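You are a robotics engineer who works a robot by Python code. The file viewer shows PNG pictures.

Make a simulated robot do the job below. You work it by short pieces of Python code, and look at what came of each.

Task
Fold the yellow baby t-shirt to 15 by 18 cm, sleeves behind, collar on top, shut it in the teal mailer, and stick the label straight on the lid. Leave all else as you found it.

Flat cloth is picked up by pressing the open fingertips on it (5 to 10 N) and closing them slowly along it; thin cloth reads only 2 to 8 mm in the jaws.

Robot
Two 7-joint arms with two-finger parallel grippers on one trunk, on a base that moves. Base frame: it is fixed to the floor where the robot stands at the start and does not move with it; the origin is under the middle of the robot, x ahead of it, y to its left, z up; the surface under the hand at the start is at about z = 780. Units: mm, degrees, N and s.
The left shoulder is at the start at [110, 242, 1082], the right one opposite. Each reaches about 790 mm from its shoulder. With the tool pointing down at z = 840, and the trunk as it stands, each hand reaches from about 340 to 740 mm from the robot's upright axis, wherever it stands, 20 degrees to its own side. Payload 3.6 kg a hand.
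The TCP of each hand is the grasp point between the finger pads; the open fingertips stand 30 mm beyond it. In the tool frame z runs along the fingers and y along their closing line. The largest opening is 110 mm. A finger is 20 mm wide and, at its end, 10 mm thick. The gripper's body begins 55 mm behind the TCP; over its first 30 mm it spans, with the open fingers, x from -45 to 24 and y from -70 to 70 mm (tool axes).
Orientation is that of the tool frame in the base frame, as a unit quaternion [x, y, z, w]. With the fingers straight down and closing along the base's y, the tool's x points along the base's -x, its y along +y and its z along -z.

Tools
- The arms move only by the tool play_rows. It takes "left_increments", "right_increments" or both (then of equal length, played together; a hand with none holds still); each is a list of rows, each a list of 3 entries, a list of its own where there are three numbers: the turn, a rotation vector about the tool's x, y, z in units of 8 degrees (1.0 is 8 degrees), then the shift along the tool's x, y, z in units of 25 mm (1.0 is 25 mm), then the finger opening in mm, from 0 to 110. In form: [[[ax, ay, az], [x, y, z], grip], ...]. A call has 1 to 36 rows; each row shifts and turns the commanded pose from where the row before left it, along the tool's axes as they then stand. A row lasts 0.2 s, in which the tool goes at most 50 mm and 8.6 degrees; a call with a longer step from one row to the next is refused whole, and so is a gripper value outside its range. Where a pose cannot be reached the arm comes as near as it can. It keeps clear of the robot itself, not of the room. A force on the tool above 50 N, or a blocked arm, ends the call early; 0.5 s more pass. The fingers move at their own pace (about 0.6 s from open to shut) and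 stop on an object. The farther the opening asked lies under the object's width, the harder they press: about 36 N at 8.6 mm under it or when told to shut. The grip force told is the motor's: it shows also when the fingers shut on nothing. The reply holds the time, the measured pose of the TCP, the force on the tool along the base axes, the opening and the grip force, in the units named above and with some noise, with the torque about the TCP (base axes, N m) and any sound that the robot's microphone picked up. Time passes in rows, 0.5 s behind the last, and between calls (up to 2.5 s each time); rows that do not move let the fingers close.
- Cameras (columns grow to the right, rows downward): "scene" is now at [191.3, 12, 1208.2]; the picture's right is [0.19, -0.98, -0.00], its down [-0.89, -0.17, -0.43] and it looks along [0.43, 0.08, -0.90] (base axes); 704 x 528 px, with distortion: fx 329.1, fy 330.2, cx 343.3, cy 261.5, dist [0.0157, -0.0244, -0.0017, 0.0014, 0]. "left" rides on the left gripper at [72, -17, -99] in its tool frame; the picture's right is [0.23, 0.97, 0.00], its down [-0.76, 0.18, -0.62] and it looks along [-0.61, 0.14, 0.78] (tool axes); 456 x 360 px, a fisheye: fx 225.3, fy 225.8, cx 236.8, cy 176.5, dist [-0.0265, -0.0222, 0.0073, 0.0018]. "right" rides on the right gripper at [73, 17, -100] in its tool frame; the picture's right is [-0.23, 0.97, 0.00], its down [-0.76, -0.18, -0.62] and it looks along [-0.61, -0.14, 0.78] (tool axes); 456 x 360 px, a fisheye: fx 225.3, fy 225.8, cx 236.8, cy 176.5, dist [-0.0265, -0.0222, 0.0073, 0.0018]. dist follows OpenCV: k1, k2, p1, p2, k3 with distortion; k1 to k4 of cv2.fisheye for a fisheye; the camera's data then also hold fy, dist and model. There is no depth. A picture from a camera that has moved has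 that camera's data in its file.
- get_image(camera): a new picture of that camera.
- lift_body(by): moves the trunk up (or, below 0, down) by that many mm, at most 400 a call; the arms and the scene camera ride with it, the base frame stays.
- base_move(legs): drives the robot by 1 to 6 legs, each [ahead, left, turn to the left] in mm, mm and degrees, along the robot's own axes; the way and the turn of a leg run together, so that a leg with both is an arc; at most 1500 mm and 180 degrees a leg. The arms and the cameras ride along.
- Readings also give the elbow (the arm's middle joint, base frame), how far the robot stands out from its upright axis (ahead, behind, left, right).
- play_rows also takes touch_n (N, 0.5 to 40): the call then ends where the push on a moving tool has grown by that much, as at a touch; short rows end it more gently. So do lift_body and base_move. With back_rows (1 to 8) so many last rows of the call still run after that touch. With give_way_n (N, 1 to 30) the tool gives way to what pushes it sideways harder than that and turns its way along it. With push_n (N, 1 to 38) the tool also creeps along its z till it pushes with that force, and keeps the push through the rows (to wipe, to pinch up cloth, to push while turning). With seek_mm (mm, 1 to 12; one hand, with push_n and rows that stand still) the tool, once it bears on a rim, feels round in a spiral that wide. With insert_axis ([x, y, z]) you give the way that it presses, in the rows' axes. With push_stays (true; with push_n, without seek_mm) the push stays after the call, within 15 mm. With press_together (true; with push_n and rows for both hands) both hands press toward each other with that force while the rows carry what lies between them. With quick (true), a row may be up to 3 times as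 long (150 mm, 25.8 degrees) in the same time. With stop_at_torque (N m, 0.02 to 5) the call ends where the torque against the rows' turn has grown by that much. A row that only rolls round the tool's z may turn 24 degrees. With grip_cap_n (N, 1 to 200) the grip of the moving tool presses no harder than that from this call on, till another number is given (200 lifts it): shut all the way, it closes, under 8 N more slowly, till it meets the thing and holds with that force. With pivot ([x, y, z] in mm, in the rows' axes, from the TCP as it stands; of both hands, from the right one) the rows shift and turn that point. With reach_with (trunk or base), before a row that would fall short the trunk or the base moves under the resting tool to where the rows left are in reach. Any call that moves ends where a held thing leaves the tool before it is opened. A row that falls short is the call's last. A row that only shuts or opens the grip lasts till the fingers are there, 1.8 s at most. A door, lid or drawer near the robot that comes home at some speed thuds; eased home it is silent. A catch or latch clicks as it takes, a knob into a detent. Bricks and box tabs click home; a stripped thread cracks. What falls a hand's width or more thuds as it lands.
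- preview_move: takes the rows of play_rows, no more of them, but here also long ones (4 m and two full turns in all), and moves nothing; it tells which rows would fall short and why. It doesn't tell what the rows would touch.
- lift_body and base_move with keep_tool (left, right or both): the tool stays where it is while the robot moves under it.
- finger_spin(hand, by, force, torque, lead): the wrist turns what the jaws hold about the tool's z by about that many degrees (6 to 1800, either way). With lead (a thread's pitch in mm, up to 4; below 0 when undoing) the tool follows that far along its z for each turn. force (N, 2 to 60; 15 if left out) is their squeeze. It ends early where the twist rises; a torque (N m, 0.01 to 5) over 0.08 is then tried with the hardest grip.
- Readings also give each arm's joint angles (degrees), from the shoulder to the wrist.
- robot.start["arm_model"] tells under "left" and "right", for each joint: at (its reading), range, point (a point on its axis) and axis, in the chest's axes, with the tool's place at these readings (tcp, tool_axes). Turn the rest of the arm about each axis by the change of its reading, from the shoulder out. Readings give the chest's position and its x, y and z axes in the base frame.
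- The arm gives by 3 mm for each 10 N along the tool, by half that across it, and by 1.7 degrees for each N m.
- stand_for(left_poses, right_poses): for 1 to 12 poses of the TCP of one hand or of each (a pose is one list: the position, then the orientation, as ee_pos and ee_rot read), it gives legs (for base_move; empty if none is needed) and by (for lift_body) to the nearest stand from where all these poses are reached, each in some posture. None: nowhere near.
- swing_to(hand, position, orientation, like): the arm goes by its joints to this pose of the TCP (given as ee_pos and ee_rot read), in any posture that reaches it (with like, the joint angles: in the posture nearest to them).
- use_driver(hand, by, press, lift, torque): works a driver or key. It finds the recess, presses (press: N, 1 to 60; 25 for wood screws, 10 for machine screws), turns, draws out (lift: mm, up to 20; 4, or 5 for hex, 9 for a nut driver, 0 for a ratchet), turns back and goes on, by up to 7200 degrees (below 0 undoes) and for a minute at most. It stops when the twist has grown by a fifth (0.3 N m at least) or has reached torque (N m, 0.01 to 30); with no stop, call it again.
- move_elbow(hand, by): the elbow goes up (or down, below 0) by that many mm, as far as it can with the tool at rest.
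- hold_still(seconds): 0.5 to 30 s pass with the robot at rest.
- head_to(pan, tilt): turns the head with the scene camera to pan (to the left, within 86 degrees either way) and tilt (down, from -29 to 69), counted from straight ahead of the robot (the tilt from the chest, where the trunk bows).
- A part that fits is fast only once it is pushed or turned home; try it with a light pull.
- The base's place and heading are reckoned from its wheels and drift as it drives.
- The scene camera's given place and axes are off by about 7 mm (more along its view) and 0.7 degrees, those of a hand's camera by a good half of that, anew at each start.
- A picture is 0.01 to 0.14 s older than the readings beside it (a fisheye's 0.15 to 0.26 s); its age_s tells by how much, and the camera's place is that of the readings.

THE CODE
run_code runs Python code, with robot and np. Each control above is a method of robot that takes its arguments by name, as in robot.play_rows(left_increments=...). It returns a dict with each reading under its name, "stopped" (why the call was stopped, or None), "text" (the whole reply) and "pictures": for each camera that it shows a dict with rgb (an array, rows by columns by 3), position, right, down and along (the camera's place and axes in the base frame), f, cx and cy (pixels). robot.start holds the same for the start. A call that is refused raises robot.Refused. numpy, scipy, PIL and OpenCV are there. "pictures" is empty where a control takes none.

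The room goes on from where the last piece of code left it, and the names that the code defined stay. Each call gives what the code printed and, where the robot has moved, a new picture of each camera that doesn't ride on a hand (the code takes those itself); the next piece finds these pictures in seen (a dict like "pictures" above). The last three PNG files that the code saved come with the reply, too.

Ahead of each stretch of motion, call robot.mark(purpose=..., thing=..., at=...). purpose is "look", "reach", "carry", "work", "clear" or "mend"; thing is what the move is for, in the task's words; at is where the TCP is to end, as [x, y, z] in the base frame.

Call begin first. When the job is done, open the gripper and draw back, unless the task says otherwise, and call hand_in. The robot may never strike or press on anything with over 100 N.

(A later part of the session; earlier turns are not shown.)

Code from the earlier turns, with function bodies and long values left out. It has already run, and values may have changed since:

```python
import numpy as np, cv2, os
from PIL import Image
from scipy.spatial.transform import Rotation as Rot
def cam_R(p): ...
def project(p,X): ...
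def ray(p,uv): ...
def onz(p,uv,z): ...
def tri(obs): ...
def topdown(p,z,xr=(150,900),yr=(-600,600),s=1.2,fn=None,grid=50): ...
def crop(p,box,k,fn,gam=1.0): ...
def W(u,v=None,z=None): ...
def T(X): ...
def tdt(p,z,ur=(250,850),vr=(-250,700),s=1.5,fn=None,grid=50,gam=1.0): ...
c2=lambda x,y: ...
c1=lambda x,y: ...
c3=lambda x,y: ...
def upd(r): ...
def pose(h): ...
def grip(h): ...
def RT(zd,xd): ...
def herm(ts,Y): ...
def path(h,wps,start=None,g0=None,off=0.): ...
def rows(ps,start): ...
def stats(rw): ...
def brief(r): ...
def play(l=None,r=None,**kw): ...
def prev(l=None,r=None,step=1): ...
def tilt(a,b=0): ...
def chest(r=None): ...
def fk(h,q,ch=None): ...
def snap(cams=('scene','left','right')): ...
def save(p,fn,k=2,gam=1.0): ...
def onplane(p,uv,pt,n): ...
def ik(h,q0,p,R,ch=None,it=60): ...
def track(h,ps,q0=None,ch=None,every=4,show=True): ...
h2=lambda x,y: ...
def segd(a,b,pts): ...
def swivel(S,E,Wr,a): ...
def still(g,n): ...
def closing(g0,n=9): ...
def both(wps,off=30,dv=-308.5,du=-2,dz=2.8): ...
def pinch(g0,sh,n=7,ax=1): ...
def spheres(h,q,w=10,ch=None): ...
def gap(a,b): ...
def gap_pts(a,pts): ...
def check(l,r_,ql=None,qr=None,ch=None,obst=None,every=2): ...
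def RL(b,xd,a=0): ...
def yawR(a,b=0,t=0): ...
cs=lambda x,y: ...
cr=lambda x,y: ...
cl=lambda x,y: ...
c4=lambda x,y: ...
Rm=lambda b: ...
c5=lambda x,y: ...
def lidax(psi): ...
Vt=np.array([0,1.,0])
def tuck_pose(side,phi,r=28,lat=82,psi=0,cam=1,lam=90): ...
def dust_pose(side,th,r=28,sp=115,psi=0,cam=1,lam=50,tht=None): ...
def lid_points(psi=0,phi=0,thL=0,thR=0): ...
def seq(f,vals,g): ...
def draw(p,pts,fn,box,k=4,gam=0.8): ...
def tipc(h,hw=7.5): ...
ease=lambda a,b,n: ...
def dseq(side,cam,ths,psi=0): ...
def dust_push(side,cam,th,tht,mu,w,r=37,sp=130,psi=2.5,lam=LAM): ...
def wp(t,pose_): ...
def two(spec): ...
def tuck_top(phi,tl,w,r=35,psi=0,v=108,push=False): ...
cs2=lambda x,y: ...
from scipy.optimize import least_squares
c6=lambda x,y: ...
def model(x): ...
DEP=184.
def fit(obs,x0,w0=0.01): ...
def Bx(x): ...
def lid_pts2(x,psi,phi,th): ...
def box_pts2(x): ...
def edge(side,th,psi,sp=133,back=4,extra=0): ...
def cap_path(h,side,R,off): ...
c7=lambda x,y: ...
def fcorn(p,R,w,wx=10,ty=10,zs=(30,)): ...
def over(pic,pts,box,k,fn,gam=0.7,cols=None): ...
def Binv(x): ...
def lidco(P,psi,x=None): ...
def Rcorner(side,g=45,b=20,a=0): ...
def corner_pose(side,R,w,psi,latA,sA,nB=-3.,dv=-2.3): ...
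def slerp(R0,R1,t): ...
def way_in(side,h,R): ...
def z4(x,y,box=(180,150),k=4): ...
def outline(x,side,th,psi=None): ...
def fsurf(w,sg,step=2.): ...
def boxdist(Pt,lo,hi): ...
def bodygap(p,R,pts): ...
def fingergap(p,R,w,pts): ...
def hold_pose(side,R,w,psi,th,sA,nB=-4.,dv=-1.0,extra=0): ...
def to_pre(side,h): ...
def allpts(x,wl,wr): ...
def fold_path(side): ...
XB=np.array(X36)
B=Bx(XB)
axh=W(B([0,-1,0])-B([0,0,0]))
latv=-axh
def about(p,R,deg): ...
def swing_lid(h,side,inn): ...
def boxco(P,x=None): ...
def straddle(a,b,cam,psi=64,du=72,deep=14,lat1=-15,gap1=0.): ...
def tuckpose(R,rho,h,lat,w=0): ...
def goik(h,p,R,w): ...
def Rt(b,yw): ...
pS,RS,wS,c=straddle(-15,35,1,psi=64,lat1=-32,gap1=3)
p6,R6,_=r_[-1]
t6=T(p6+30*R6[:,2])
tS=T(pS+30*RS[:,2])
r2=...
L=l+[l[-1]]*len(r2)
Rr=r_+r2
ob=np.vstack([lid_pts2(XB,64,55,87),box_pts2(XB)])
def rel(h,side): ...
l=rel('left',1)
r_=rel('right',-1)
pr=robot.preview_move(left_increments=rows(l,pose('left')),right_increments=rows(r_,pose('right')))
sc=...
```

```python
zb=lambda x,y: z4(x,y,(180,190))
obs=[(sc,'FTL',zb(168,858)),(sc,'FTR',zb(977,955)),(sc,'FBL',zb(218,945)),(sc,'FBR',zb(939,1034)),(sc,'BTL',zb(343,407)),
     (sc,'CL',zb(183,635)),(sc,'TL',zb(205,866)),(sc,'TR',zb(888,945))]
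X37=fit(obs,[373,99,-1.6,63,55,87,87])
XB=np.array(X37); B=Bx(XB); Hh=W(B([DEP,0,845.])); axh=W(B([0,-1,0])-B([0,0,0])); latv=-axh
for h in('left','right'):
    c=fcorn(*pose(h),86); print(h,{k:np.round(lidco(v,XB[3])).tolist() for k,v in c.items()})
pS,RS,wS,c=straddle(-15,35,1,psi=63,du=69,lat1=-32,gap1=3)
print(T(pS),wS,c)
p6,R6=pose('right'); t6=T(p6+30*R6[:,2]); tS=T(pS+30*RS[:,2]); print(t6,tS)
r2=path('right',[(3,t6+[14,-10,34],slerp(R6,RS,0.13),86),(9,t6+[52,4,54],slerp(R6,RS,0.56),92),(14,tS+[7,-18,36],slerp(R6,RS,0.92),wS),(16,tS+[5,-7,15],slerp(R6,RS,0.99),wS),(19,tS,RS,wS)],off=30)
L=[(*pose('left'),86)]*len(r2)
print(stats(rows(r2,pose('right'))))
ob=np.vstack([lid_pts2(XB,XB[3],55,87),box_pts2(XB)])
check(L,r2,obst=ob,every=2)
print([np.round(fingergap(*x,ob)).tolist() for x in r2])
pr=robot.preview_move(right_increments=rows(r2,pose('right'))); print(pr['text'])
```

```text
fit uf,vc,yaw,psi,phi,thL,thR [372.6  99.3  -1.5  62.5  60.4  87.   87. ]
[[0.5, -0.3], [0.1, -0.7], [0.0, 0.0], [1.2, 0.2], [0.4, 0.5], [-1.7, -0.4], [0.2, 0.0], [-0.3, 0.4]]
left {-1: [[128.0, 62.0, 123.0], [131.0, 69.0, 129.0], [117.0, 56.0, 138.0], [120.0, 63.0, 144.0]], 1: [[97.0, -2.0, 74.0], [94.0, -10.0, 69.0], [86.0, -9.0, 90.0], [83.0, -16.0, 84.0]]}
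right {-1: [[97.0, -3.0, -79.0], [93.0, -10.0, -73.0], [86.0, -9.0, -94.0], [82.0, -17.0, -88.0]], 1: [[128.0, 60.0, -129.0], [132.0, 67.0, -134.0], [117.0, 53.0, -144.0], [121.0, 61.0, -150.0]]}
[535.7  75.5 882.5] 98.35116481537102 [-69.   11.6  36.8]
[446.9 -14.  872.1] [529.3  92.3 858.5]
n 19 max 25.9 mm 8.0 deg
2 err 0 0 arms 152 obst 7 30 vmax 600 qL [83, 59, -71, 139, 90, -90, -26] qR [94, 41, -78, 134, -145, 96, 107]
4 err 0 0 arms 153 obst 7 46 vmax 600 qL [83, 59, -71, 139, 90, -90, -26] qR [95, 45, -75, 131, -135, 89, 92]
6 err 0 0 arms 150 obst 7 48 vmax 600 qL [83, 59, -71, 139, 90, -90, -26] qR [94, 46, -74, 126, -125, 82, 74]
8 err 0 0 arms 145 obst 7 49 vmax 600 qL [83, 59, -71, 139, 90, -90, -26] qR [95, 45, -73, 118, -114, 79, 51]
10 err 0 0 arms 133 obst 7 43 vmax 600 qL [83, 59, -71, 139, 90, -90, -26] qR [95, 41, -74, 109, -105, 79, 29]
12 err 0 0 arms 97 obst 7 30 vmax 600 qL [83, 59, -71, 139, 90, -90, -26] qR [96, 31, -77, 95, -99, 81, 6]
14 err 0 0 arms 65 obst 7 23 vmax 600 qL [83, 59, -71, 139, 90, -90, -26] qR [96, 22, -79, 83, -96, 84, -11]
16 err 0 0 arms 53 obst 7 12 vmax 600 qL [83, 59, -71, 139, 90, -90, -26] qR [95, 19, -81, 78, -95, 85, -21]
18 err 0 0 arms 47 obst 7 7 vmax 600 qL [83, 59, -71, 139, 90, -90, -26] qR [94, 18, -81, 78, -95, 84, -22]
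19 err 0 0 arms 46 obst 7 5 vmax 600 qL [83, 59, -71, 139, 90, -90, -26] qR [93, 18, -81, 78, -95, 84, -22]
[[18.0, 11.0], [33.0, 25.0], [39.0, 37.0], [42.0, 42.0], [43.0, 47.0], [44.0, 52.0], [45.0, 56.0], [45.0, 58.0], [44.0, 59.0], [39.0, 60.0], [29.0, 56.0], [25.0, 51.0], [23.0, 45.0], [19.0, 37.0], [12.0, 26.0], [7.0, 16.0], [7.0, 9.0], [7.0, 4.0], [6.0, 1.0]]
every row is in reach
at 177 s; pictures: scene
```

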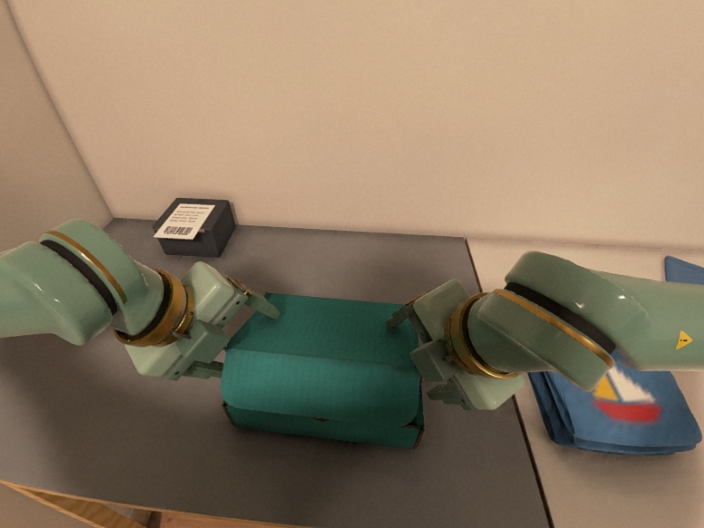

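```python
RK=Rt(-20,180)
pK=tuckpose(RK,224,36,-22); tK=T(pK+30*RK[:,2]); pl,Rl=pose('left'); tl=T(pl+30*Rl[:,2]); print(tl,tK)
def Rmid(a,b,yw): y=np.radians(yw); return RT(tilt(a,b),(np.cos(y),np.sin(y),0))
l2=path('left',[(3,tl+[-4,8,30],Rmid(16,-20,62),76),(8,[405,190,938],Rmid(2,-20,98),30),(13,[345,135,935],Rmid(-4,-20,137),0),(16,tK+[-4,22,22],Rmid(-2,-20,160),0),(20,tK,RK,0)],off=30)
L=[(pl,Rl,86)]*13+l2; Rr=r2+[r2[-1]]*(len(L)-len(r2))
print(stats(rows(L,pose('left'))),stats(rows(Rr,pose('right'))))
ob=np.vstack([lid_pts2(XB,XB[3],57,87),box_pts2(XB)])
check(L,Rr,obst=ob,every=2)
print([np.round(fingergap(*x,ob)).tolist() for x in l2])
pr=robot.preview_move(left_increments=rows(L,pose('left')),right_increments=rows(Rr,pose('right'))); print(pr['text'])
```

```text
[452.1 203.7 870.7] [322.5  77.6 882.8]
n 33 max 21.1 mm 9.3 deg n 33 max 25.9 mm 8.0 deg
2 err 0 0 arms 152 obst 7 30 vmax 600 qL [83, 59, -71, 139, 90, -90, -26] qR [94, 41, -78, 134, -145, 96, 107]
4 err 0 0 arms 153 obst 7 46 vmax 600 qL [83, 59, -71, 139, 90, -90, -26] qR [95, 45, -75, 131, -135, 89, 92]
6 err 0 0 arms 150 obst 7 48 vmax 600 qL [83, 59, -71, 139, 90, -90, -26] qR [94, 46, -74, 126, -125, 82, 74]
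8 err 0 0 arms 145 obst 7 49 vmax 600 qL [83, 59, -71, 139, 90, -90, -26] qR [95, 45, -73, 118, -114, 79, 51]
10 err 0 0 arms 133 obst 7 43 vmax 600 qL [83, 59, -71, 139, 90, -90, -26] qR [95, 41, -74, 109, -105, 79, 29]
12 err 0 0 arms 97 obst 7 30 vmax 600 qL [83, 59, -71, 139, 90, -90, -26] qR [96, 31, -77, 95, -99, 81, 6]
14 err 0 0 arms 68 obst 11 23 vmax 602 qL [84, 59, -70, 138, 94, -90, -25] qR [96, 22, -79, 83, -96, 84, -11]
16 err 0 0 arms 72 obst 20 12 vmax 603 qL [90, 60, -69, 134, 109, -93, -19] qR [95, 19, -81, 78, -95, 85, -21]
18 err 0 0 arms 81 obst 8 7 vmax 595 qL [97, 57, -72, 131, 120, -97, -3] qR [94, 18, -81, 78, -95, 84, -22]
20 err 0 0 arms 93 obst 10 5 vmax 590 qL [103, 56, -74, 130, 129, -98, 15] qR [93, 18, -81, 78, -95, 84, -22]
22 err 0 0 arms 102 obst 11 5 vmax 586 qL [106, 55, -77, 132, 132, -95, 33] qR [93, 18, -81, 78, -95, 84, -22]
24 err 0 0 arms 114 obst 14 5 vmax 572 qL [109, 51, -81, 134, 133, -92, 54] qR [93, 18, -81, 78, -95, 84, -22]
26 err 0 0 arms 131 obst 27 5 vmax 554 qL [113, 46, -85, 137, 131, -87, 75] qR [93, 18, -81, 78, -95, 84, -22]
28 err 0 0 arms 147 obst 21 5 vmax 530 qL [114, 41, -90, 141, 122, -81, 97] qR [93, 18, -81, 78, -95, 84, -22]
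30 err 0 0 arms 143 obst 15 5 vmax 509 qL [114, 36, -94, 141, 114, -78, 114] qR [93, 18, -81, 78, -95, 84, -22]
32 err 0 0 arms 135 obst 14 5 vmax 494 qL [114, 33, -96, 140, 110, -76, 126] qR [93, 18, -81, 78, -95, 84, -22]
33 err 0 0 arms 133 obst 13 5 vmax 492 qL [114, 33, -96, 140, 109, -75, 128] qR [93, 18, -81, 78, -95, 84, -22]
[[7.0, 11.0], [16.0, 16.0], [25.0, 15.0], [28.0, 9.0], [28.0, 5.0], [27.0, 0.0], [22.0, 7.0], [14.0, 12.0], [7.0, 17.0], [7.0, 22.0], [12.0, 26.0], [18.0, 29.0], [24.0, 31.0], [23.0, 29.0], [17.0, 23.0], [14.0, 19.0], [14.0, 17.0], [13.0, 15.0], [13.0, 13.0], [13.0, 13.0]]
every row is in reach
at 177 s; pictures: scene
```

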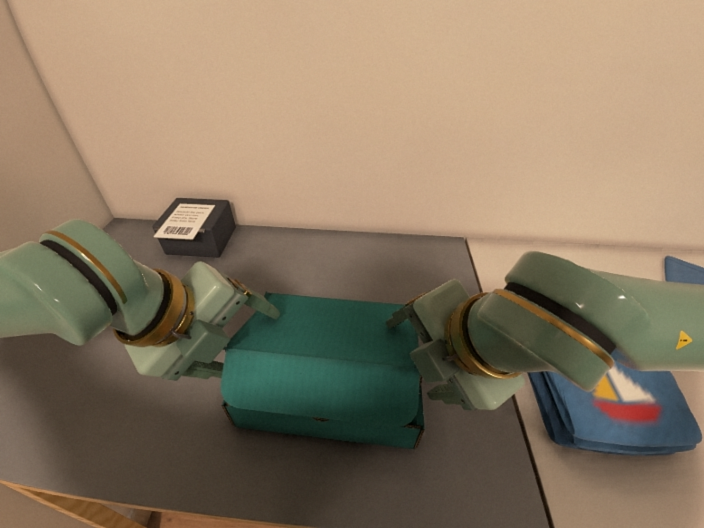

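```python
l2=path('left',[(3,tl+[2,18,34],Rmid(17,-20,61),80),(8,[415,208,954],Rmid(3,-20,95),35),(13,[350,148,948],Rmid(-4,-20,132),0),(17,tK+[-5,22,26],Rmid(-2,-20,161),0),(21,tK,RK,0)],off=30)
L=[(pl,Rl,86)]*13+l2; Rr=r2+[r2[-1]]*(len(L)-len(r2))
sl,sr=stats(rows(L,pose('left'))),stats(rows(Rr,pose('right'))); print(sl,sr)
gaps=[min(fingergap(*x,ob)) for x in l2]; print(np.round(gaps))
pr=robot.preview_move(left_increments=rows(L,pose('left')),right_increments=rows(Rr,pose('right'))); print(pr['text'])
if 'every row' in pr['text'] and min(gaps[1:])>=10 and max(np.linalg.norm(x[0]) for x in rows(L,pose('left')))*8<8.6:
    robot.mark(purpose='reach',thing='tuck flap and hinge of the teal mailer',at=L[-1][0].tolist())
    res=play(l=L,r=Rr)
    print('miss',T(pose('left')[0]-L[-1][0]),T(pose('right')[0]-Rr[-1][0]))
    S=snap(); sc=S['scene']
    pts=allpts(XB,0,wS)
    over(sc,pts,(180,190,520,490),4,'a.png')
    over(S['left'],pts,(0,0,456,300),3,'b.png'); over(S['right'],pts,(0,0,456,300),3,'c.png')
```

```text
n 34 max 20.5 mm 8.8 deg n 34 max 25.9 mm 8.0 deg
[ 9. 21. 27. 21. 17. 16. 24. 28. 28. 21. 22. 28. 33. 33. 28. 21. 17. 15. 14. 13. 13.]
every row is in reach
at 177 s; pictures: scene
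```

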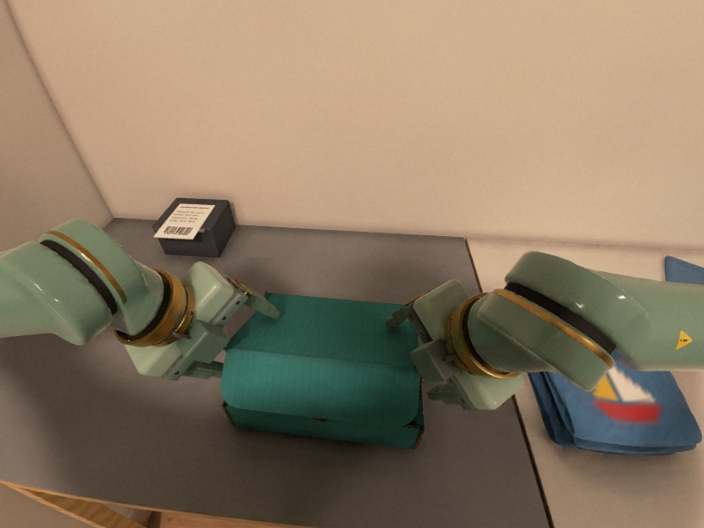

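```python
l2=path('left',[(4,tl+[0,19,40],Rmid(15,-20,65),76),(9,[412,206,955],Rmid(2,-20,98),30),(14,[348,146,947],Rmid(-4,-20,134),0),(18,tK+[-5,22,26],Rmid(-2,-20,162),0),(22,tK,RK,0)],off=30)
L=[(pl,Rl,86)]*12+l2; Rr=r2+[r2[-1]]*(len(L)-len(r2))
sl,sr=stats(rows(L,pose('left'))),stats(rows(Rr,pose('right'))); print(sl,sr)
gaps=[min(fingergap(*x,ob)) for x in l2]; print(np.round(gaps))
pr=robot.preview_move(left_increments=rows(L,pose('left')),right_increments=rows(Rr,pose('right'))); print(pr['text'])
if 'every row' in pr['text'] and min(gaps[1:])>=10 and max(np.linalg.norm(x[0]) for x in rows(L,pose('left')))*8<8.6:
    robot.mark(purpose='reach',thing='tuck flap and hinge of the teal mailer',at=L[-1][0].tolist())
    res=play(l=L,r=Rr)
    print('miss',T(pose('left')[0]-L[-1][0]),T(pose('right')[0]-Rr[-1][0]))
    S=snap(); sc=S['scene']
    pts=allpts(XB,0,wS)
    over(sc,pts,(180,190,520,490),4,'a.png')
    over(S['left'],pts,(0,0,456,300),3,'b.png'); over(S['right'],pts,(0,0,456,300),3,'c.png')
```

```text
n 34 max 19.5 mm 8.6 deg n 34 max 25.9 mm 8.0 deg
[ 7. 15. 25. 25. 20. 16. 18. 26. 29. 26. 21. 24. 29. 33. 32. 28. 21. 17. 15. 14. 13. 13.]
every row is in reach
left_increments n 34 max 19.5 mm 8.6 deg
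right_increments n 34 max 25.9 mm 8.0 deg
t 183.8 stopped: None
left tcp [322.8  87.7 909.9] tip [322.5  77.5 881.7] z [-0.01, -0.34, -0.94] x [-1.0, 0.02, 0.0] F [-0.1 -0.3  0. ] w 0.0 gf 8.4 q [114.9, 32.4, -97.8, 139.9, 108.8, -74.1, 127.8] elb [ 377.9  433.6 1127.1]
right tcp [535.9  74.6 882.6] tip [529.2  91.5 858.7] z [-0.22, 0.56, -0.8] x [0.66, 0.69, 0.3] F [ 0.5 -0.3  3.8] w 98.0 gf 0.3 q [92.7, 18.2, -80.2, 77.8, -96.3, 85.1, -21.8] elb [ 401.7 -262.1 1023.1]
>> left joints allow a turn about the tool's z of: [340.0, -50.0]
>> right joints allow a turn about the tool's z of: [190.0, -150.0]
miss [ 0.  -0.2 -1.1] [ 0.1 -0.9  0.1]
at 184 s; pictures: scene, a.png, b.png, c.png
```

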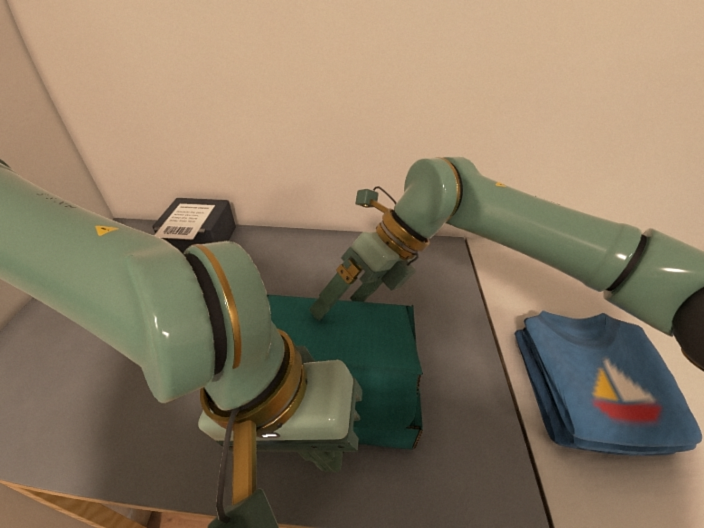

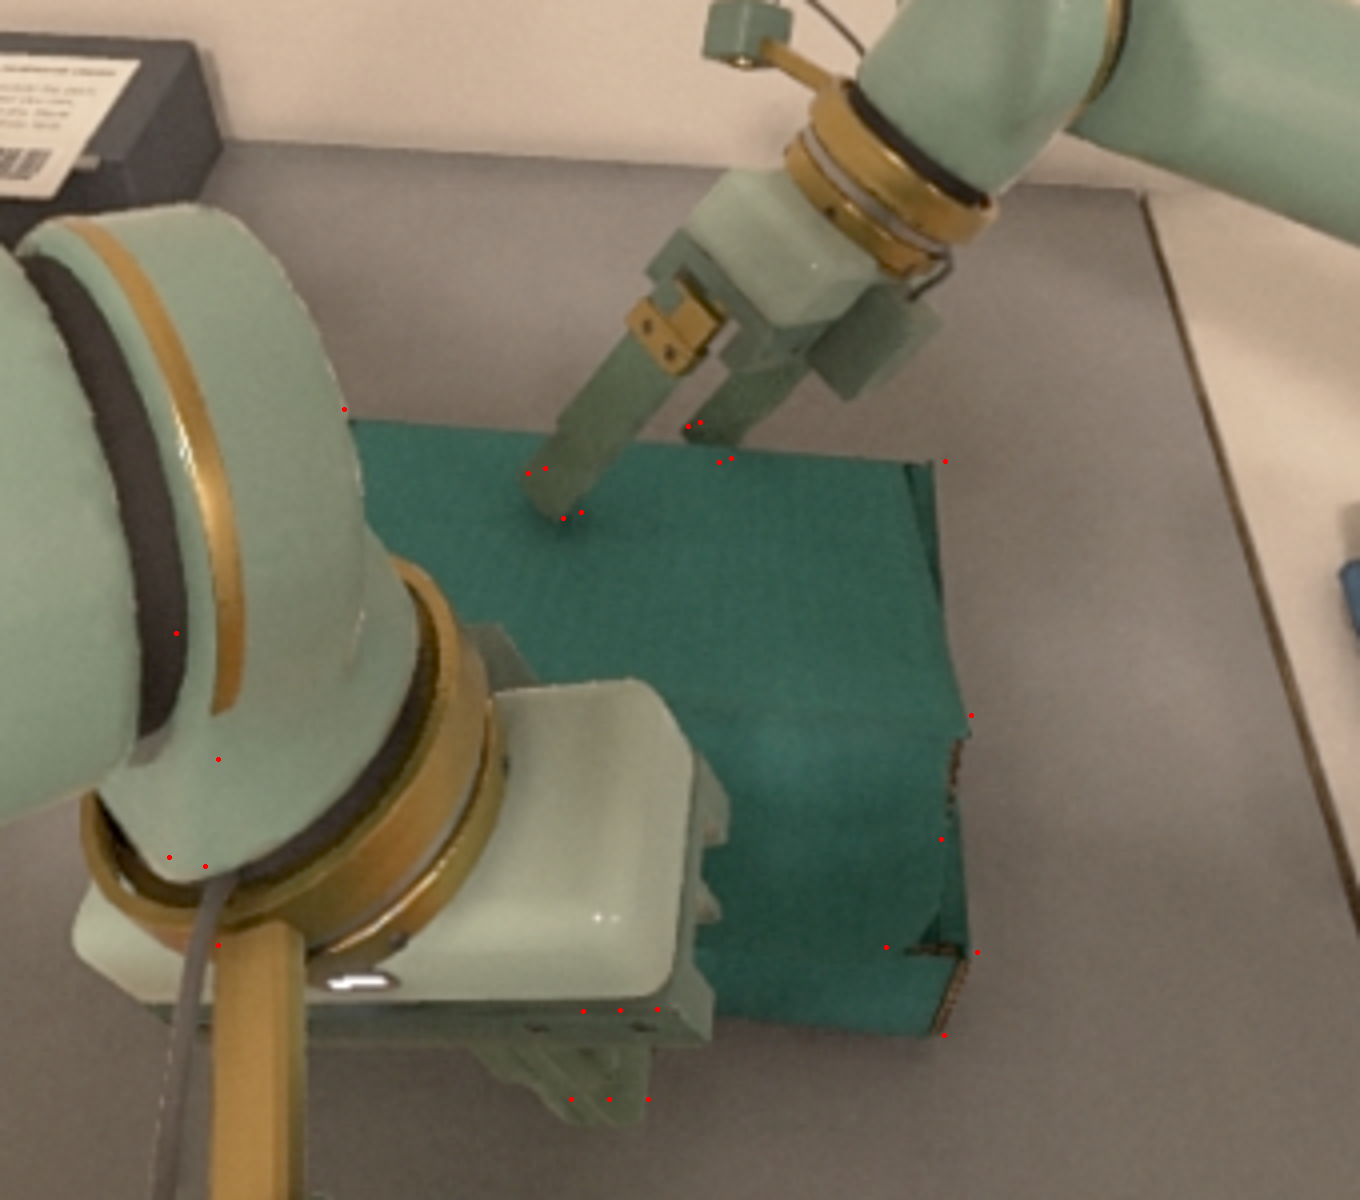

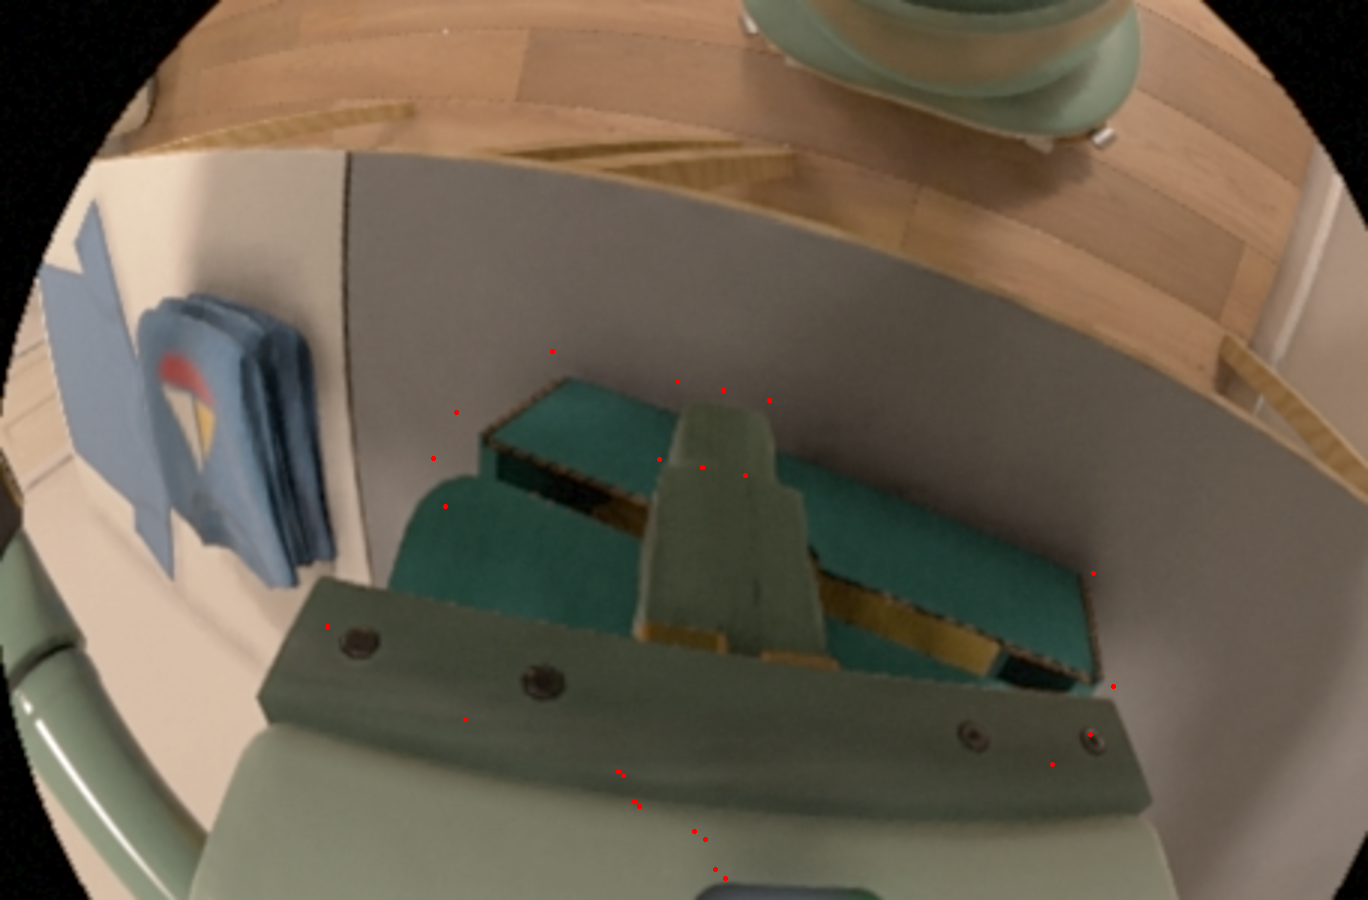

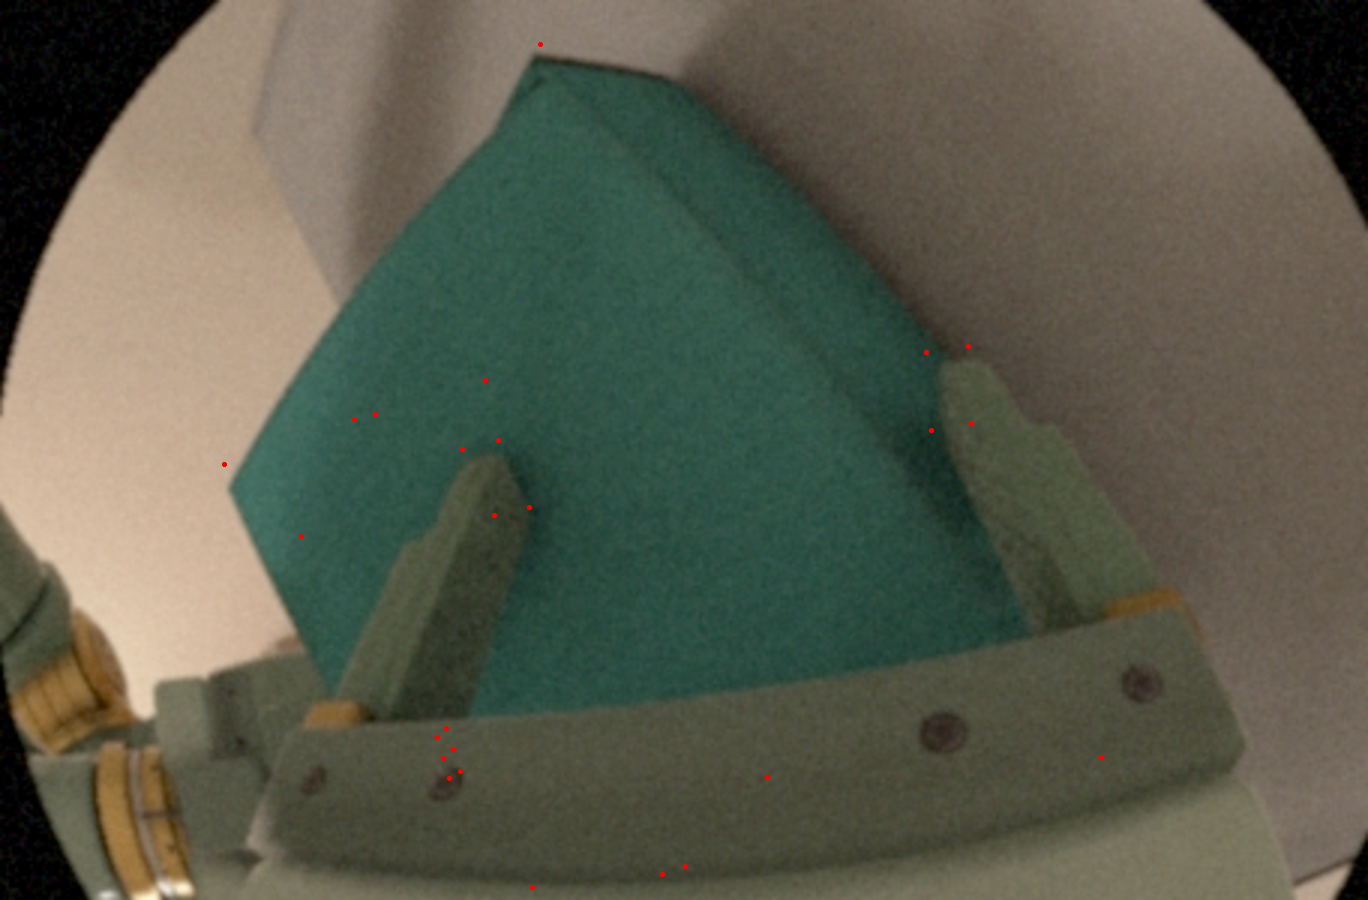

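```python
def grid(p,box,k,fn,gam=0.6,step=10):
    from PIL import ImageDraw
    a=(255*(p['rgb']/255.)**gam).astype(np.uint8)
    im=Image.fromarray(a).crop(box); im=im.resize((im.width*k,im.height*k),Image.BICUBIC); d=ImageDraw.Draw(im)
    for x in range((box[0]//step+1)*step,box[2],step):
        X=(x+.5-box[0])*k; d.line([X,0,X,8],fill='red'); d.text((X+2,8),str(x),fill='red')
    for y in range((box[1]//step+1)*step,box[3],step):
        Y=(y+.5-box[1])*k; d.line([0,Y,8,Y],fill='red'); d.text((10,Y-5),str(y),fill='red')
    im.save(fn)
def avg(cam,n=6):
    ps=[robot.get_image(camera=cam)['pictures'][cam] for _ in range(n)]
    q=dict(ps[-1]); q['rgb']=np.mean([x['rgb'] for x in ps],0).astype(np.uint8); return q
A={c:avg(c) for c in('scene','left','right')}
grid(A['left'],(120,110,280,220),8,'a.png'); grid(A['left'],(270,150,400,250),8,'b.png'); grid(A['scene'],(290,280,440,480),7,'c.png')
print(T(A['left']['position']),T(A['scene']['position']))
```

```text
[ 251.1  106.5 1008.4] [ 209.1   57.6 1238.1]
at 184 s; pictures: a.png, b.png, c.png
```

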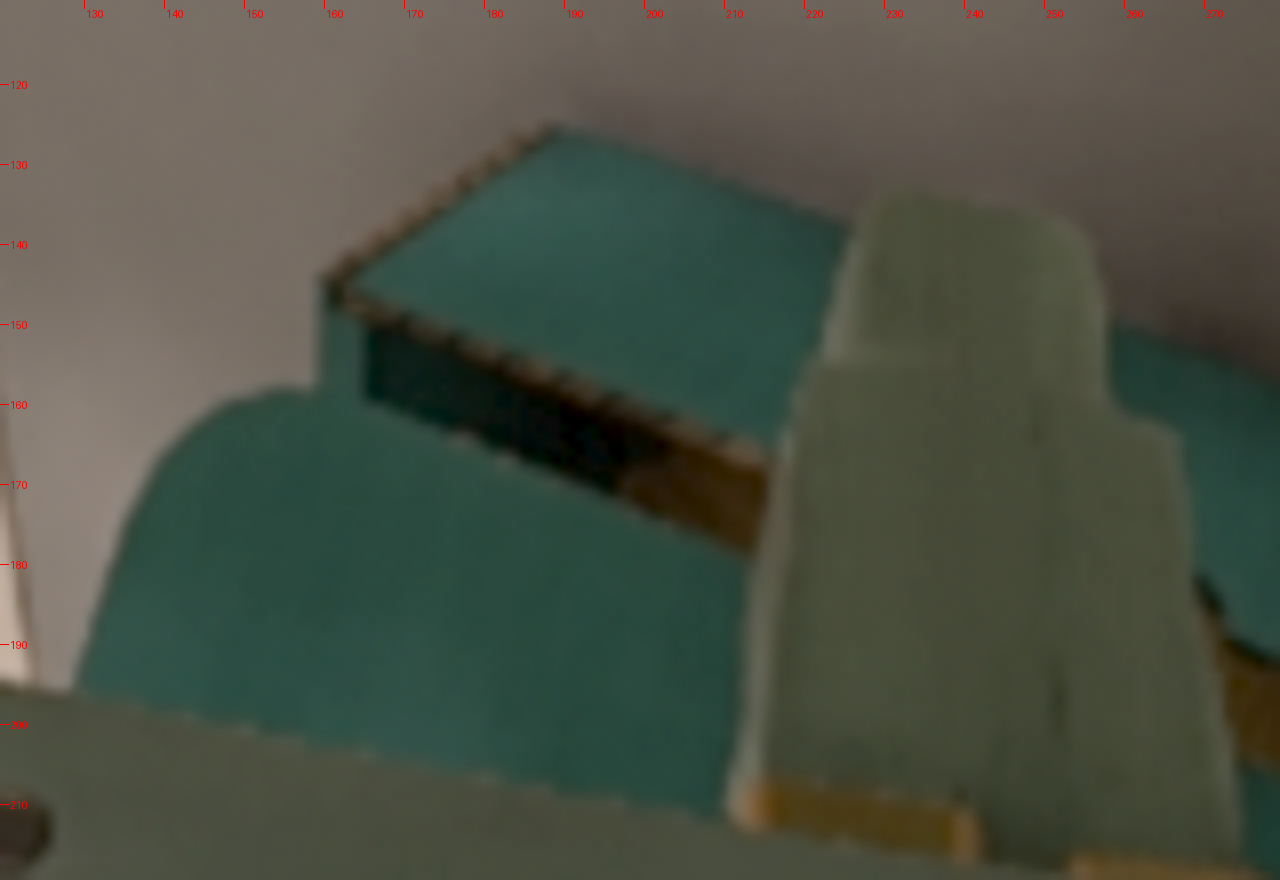

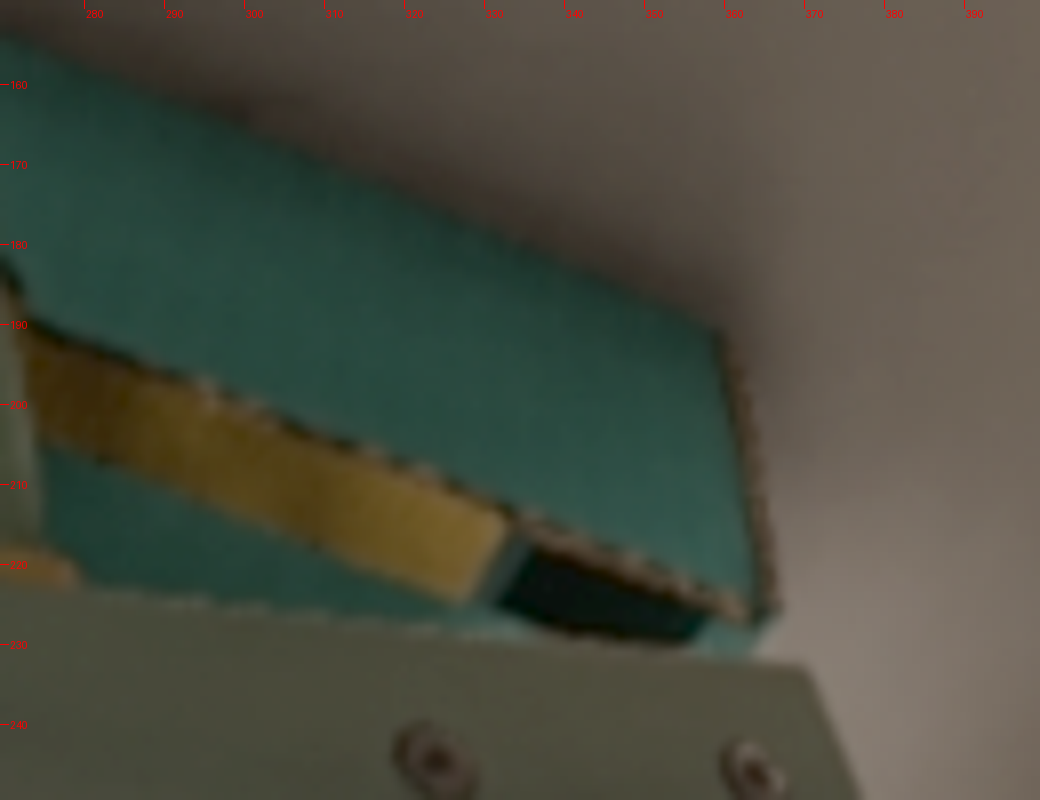

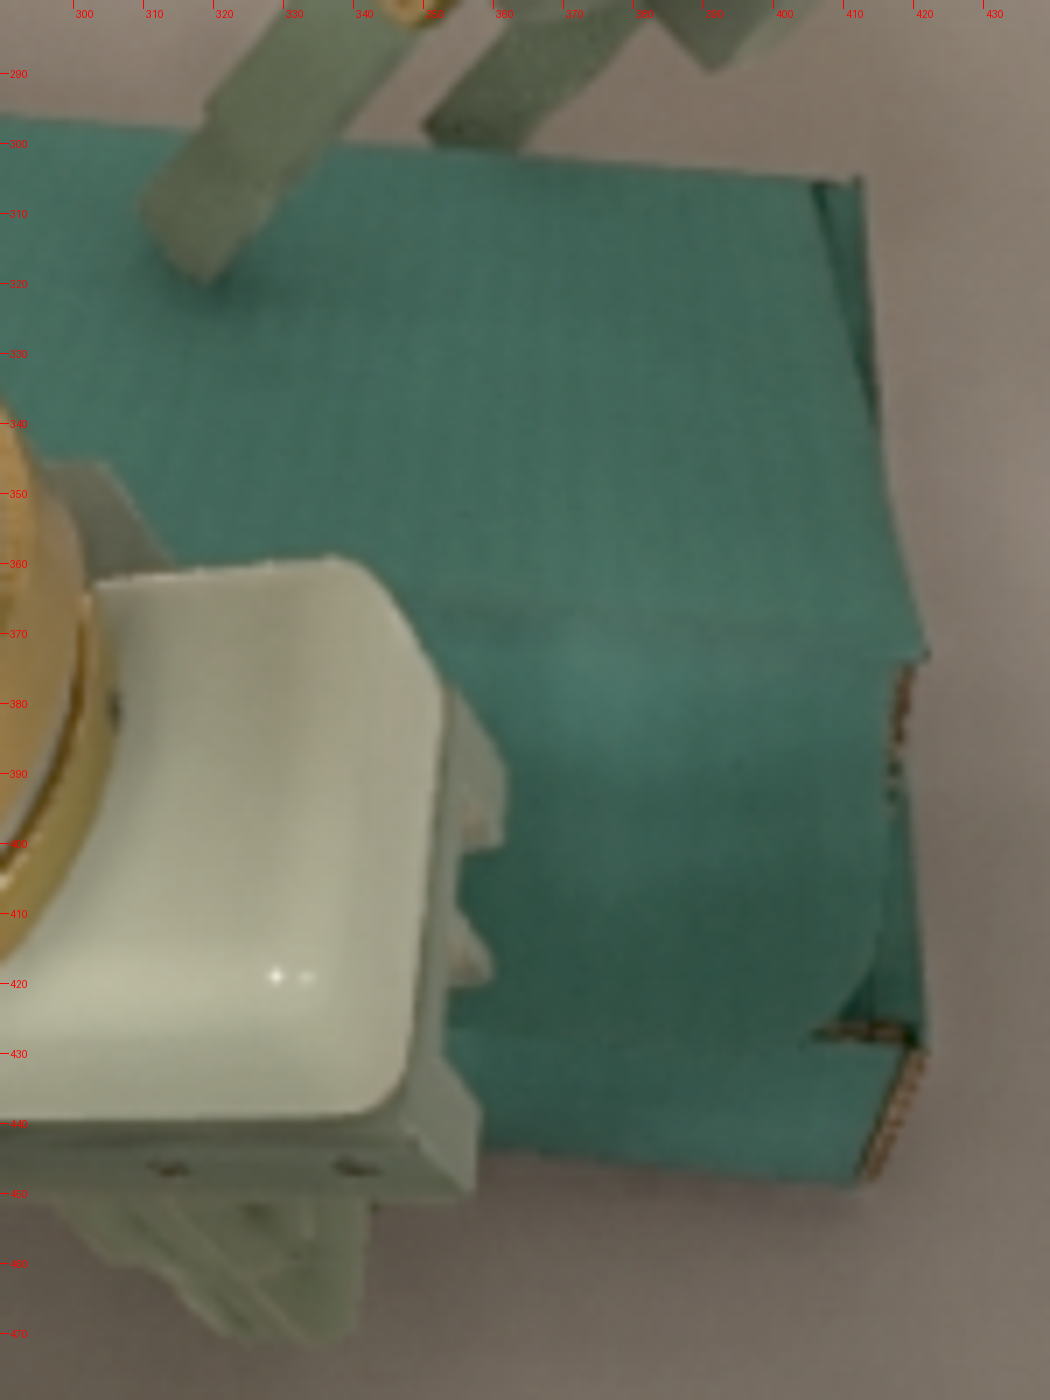

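```python
grid(A['right'],(130,0,280,70),8,'a.png'); grid(A['right'],(50,110,210,200),8,'b.png'); grid(A['right'],(290,100,380,170),8,'c.png')
def adj(pic,d):
    q=dict(pic); Q=Rot.from_rotvec(np.radians(d[3:6])).as_matrix()
    q['position']=np.array(pic['position'])+d[:3]
    for k in('right','down','along'): q[k]=Q@np.array(pic[k])
    return q
```

```text
at 184 s; pictures: a.png, b.png, c.png
```

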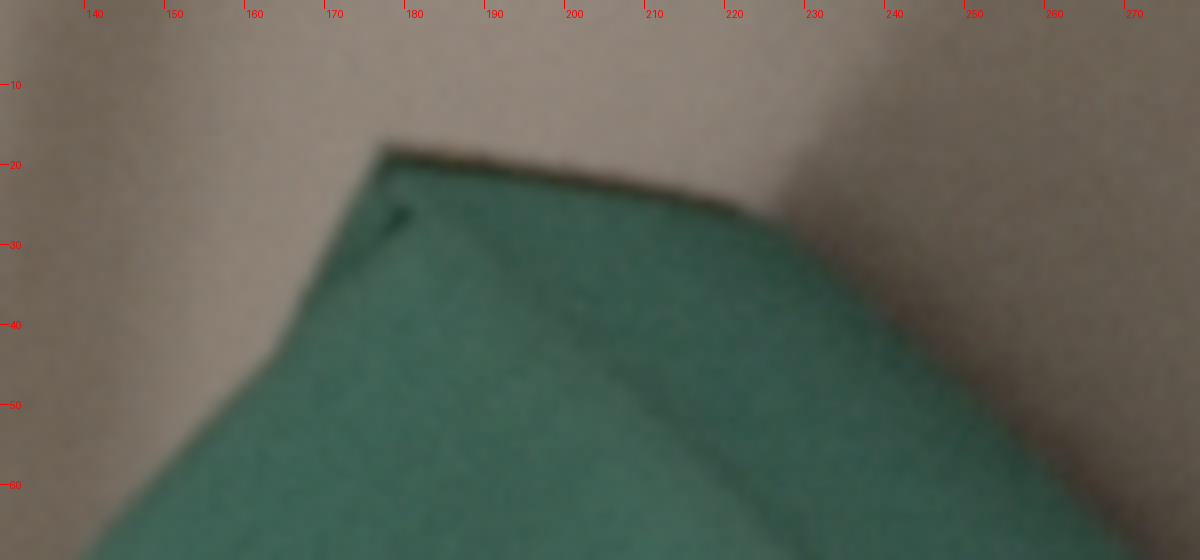

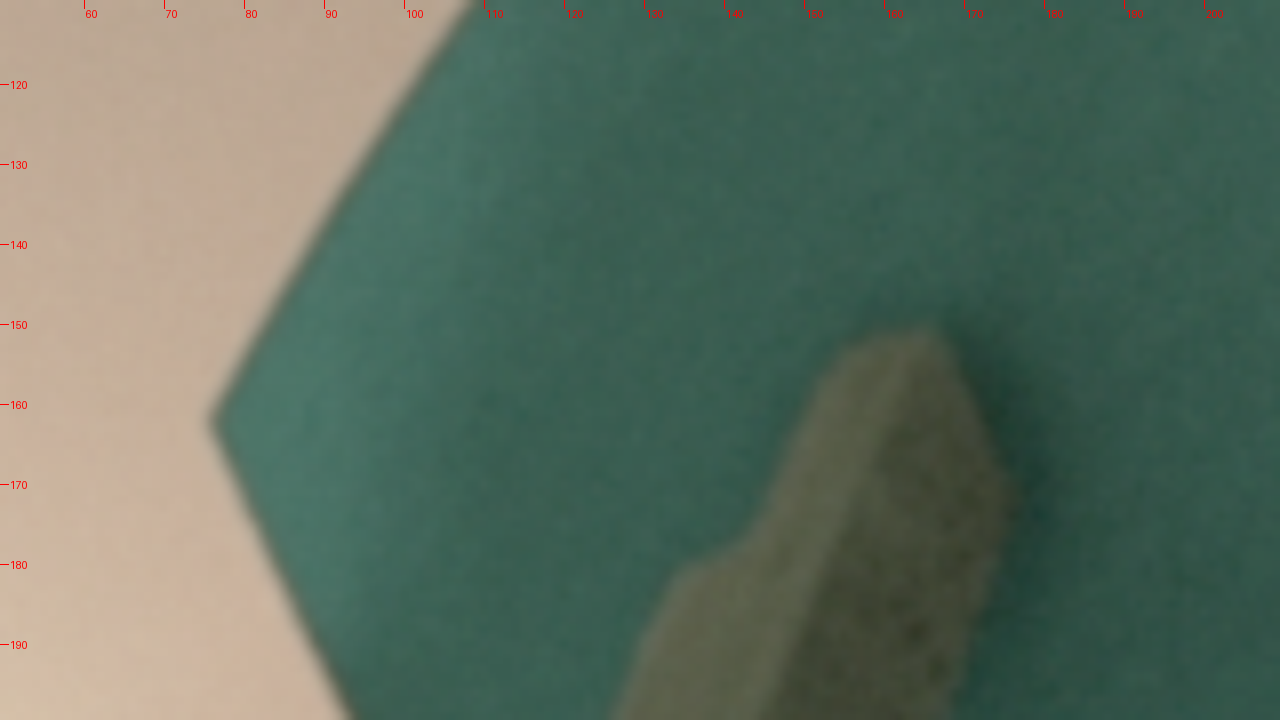

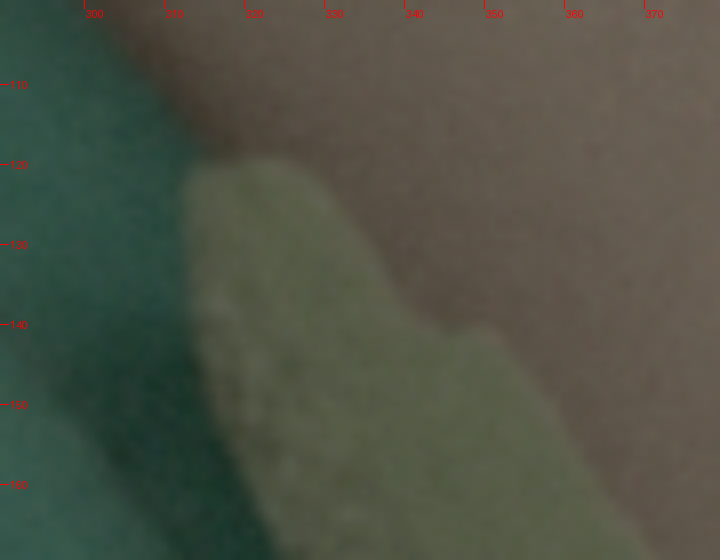

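```python
PL,PR=pose('left'),pose('right')
O={'scene':[('BTR',412.6,304.6),('FTR',422.1,429.2),('FBR',414.6,448.5),('CR',422.2,373.5),(('left',(9,0,29)),330.8,470.8),(('right',(-9,-49,29)),318.5,320.0)],
   'left':[('FBR',188.6,124.8),('FTR',159.5,144.1),('FBL',360.3,190.9),('FTL',367.0,225.4),(('left',(9,0,29)),241.5,135.0)],
   'right':[('BTL',177.3,17.3),('BBL',227.5,27.3),('CL',75.5,162.0),(('right',(9,49,29)),313.0,120.0),(('right',(9,-49,29)),166.0,150.0),(('right',(-9,-49,29)),176.5,172.0)]}
Oprev=[('FTL',*zb(168,858)),('FTR',*zb(977,955)),('FBL',*zb(218,945)),('FBR',*zb(939,1034)),('BTL',*zb(343,407)),('CL',*zb(183,635))]
def boxpts(b,dims,psi):
    Wd,D,H,zt,Lc,hw=dims; Bq=Bx([b[0],b[1],b[2]]); s,n=lidax(psi); Hn=np.array([D-1.5,0,zt+H-1.5]); h=Wd/2
    P={'FBL':[0,h,zt],'FBR':[0,-h,zt],'FTL':[0,h,zt+H],'FTR':[0,-h,zt+H],'BTL':[D,h,zt+H],'BTR':[D,-h,zt+H],'BBL':[D,h,zt],'BBR':[D,-h,zt],
       'CL':Hn+s*Lc-1.5*n+hw*Vt,'CR':Hn+s*Lc-1.5*n-hw*Vt}
    return {k:W(Bq(v)) for k,v in P.items()}
def unpack(x): return dict(sc=x[0:6],lc=x[6:12],rc=x[12:18],la=x[18:21],ra=x[21:24],b=x[24:27],b0=x[27:30],dims=x[30:36],psi=x[36],psi0=x[37])
x0=np.r_[np.zeros(24),372.6,100.5,-1.5,372.6,99.3,-1.5,240,184,65,780,179,107,63,62.5]
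sig=np.r_[[4.5]*3,[.45]*3,[2.5]*3,[.25]*3,[2.5]*3,[.25]*3,[2.5]*6,[50,50,10]*2,10,10,6,1.5,10,6,10,10]
def resid(x):
    u=unpack(x); P=boxpts(u['b'],u['dims'],u['psi']); P0=boxpts(u['b0'],u['dims'],u['psi0']); out=[]
    cams={'scene':adj(A['scene'],u['sc']),'left':adj(A['left'],u['lc']+np.r_[u['la'],0,0,0]),'right':adj(A['right'],u['rc']+np.r_[u['ra'],0,0,0])}
    for c,ob_ in O.items():
        for k,a,b in ob_:
            if isinstance(k,tuple):
                p,R=PL if k[0]=='left' else PR; X=p+R@np.array(k[1],float)+(u['la'] if k[0]=='left' else u['ra']); s=1.5
            else: X=P[k]; s=0.7
            out+=list((project(cams[c],X)-[a,b])/s)
    for k,a,b in Oprev: out+=list((project(cams['scene'],P0[k])-[a,b])/0.7)
    return np.r_[out,(x-x0)/sig]
sol=least_squares(resid,x0); U=unpack(sol.x)
cov=np.linalg.inv(sol.jac.T@sol.jac); sd=unpack(np.sqrt(np.diag(cov)))
for k,v in U.items(): print(k,np.round(v,2).tolist() if k not in('la','ra') else np.round(T(v),1).tolist(),'+-',np.round(sd[k],1).tolist())
print(np.round(sol.fun[:-len(x0)].reshape(-1,2),1).tolist())
```

```text
sc [7.46, -1.8, -2.97, -0.53, 0.35, 0.05] +- [2.7, 2.4, 3.0, 0.2, 0.3, 0.3]
lc [-3.52, 0.43, 4.13, 0.03, 0.2, -0.23] +- [1.2, 1.2, 1.8, 0.2, 0.2, 0.2]
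rc [-1.51, 3.19, -2.64, 0.1, -0.1, -0.02] +- [1.0, 1.0, 1.2, 0.2, 0.2, 0.2]
la [-2.9, -3.8, 5.0] +- [1.9, 1.8, 1.9]
ra [0.5, 3.6, -4.3] +- [2.1, 1.9, 1.7]
b [374.59, 95.86, -0.3] +- [1.9, 1.8, 0.3]
b0 [377.24, 95.05, -1.23] +- [1.9, 1.9, 0.4]
dims [236.29, 182.45, 64.7, 780.09, 176.05, 105.87] +- [1.7, 1.5, 0.9, 1.3, 1.7, 1.1]
psi 63.74 +- 0.4
psi0 62.56 +- 0.5
[[0.1, 0.6], [1.0, -0.9], [-0.9, 0.7], [-0.6, -0.5], [0.3, 0.4], [0.6, -0.1], [-0.2, -1.5], [-0.6, 0.4], [0.6, -0.9], [-0.5, 1.2], [0.6, 0.4], [1.3, 0.5], [-1.6, -1.1], [0.6, 0.2], [-0.3, 0.6], [0.2, 0.3], [-0.5, -0.6], [1.2, -0.0], [-0.6, -0.6], [-0.0, 0.3], [0.3, 0.4], [0.6, -0.0], [-1.1, 0.0]]
at 184 s; pictures: none, as the robot has not moved
```

```python
RK=RT(tilt(0,-20),(-1,0.005,0))
l=path('left',[(2,[333,90,877],RK,0),(4,[346,94.5,874],RK,0),(6,[356,94.5,865],RK,0),(8,[368,94.5,854],RK,0),(10,[381,94.5,848.5],RK,0)],off=30)
pr=robot.preview_move(left_increments=rows(l,pose('left'))); print(pr['text'])
if 'every row' in pr['text']:
    robot.mark(purpose='work',thing='tuck flap of the teal mailer',at=l[-1][0].tolist())
    res=play(l=l,touch_n=10)
    A={c:avg(c,4) for c in('scene','left','right')}
    grid(A['scene'],(240,250,460,490),5,'a.png'); grid(A['left'],(100,60,400,250),4,'b.png'); grid(A['right'],(40,0,400,250),3,'c.png')
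```

```text
every row is in reach
left_increments n 10 max 10.1 mm 0.6 deg
t 187.7 stopped: stopped in row 10 (left hand): the force on the tool changed by as much as was asked; the commanded pose now lies on the row's line, as far along as the tool got
left tcp [378.3 105.2 877.8] tip [378.5  95.2 849.5] z [0.01, -0.33, -0.94] x [-1.0, -0.01, -0.01] F [-3.3  0.7 -0.2] w 0.0 gf 7.0 q [109.3, 36.8, -100.1, 131.3, 106.4, -73.8, 116.1] elb [ 369.8  455.2 1098.1]
right tcp [539.2  73.6 883. ] tip [532.9  90.6 859.1] z [-0.21, 0.56, -0.8] x [0.67, 0.68, 0.31] F [2.2 0.2 1.3] w 98.0 gf 0.1 q [92.8, 18.3, -80.2, 77.7, -96.6, 84.8, -21.6] elb [ 401.8 -263.1 1024. ]
>> left joints allow a turn about the tool's z of: [300.0, -60.0]
>> stopped in row 10 (left hand): the force on the tool changed by as much as was asked; the commanded pose now lies on the row's line, as far along as the tool got
at 188 s; pictures: scene, a.png, b.png, c.png
```

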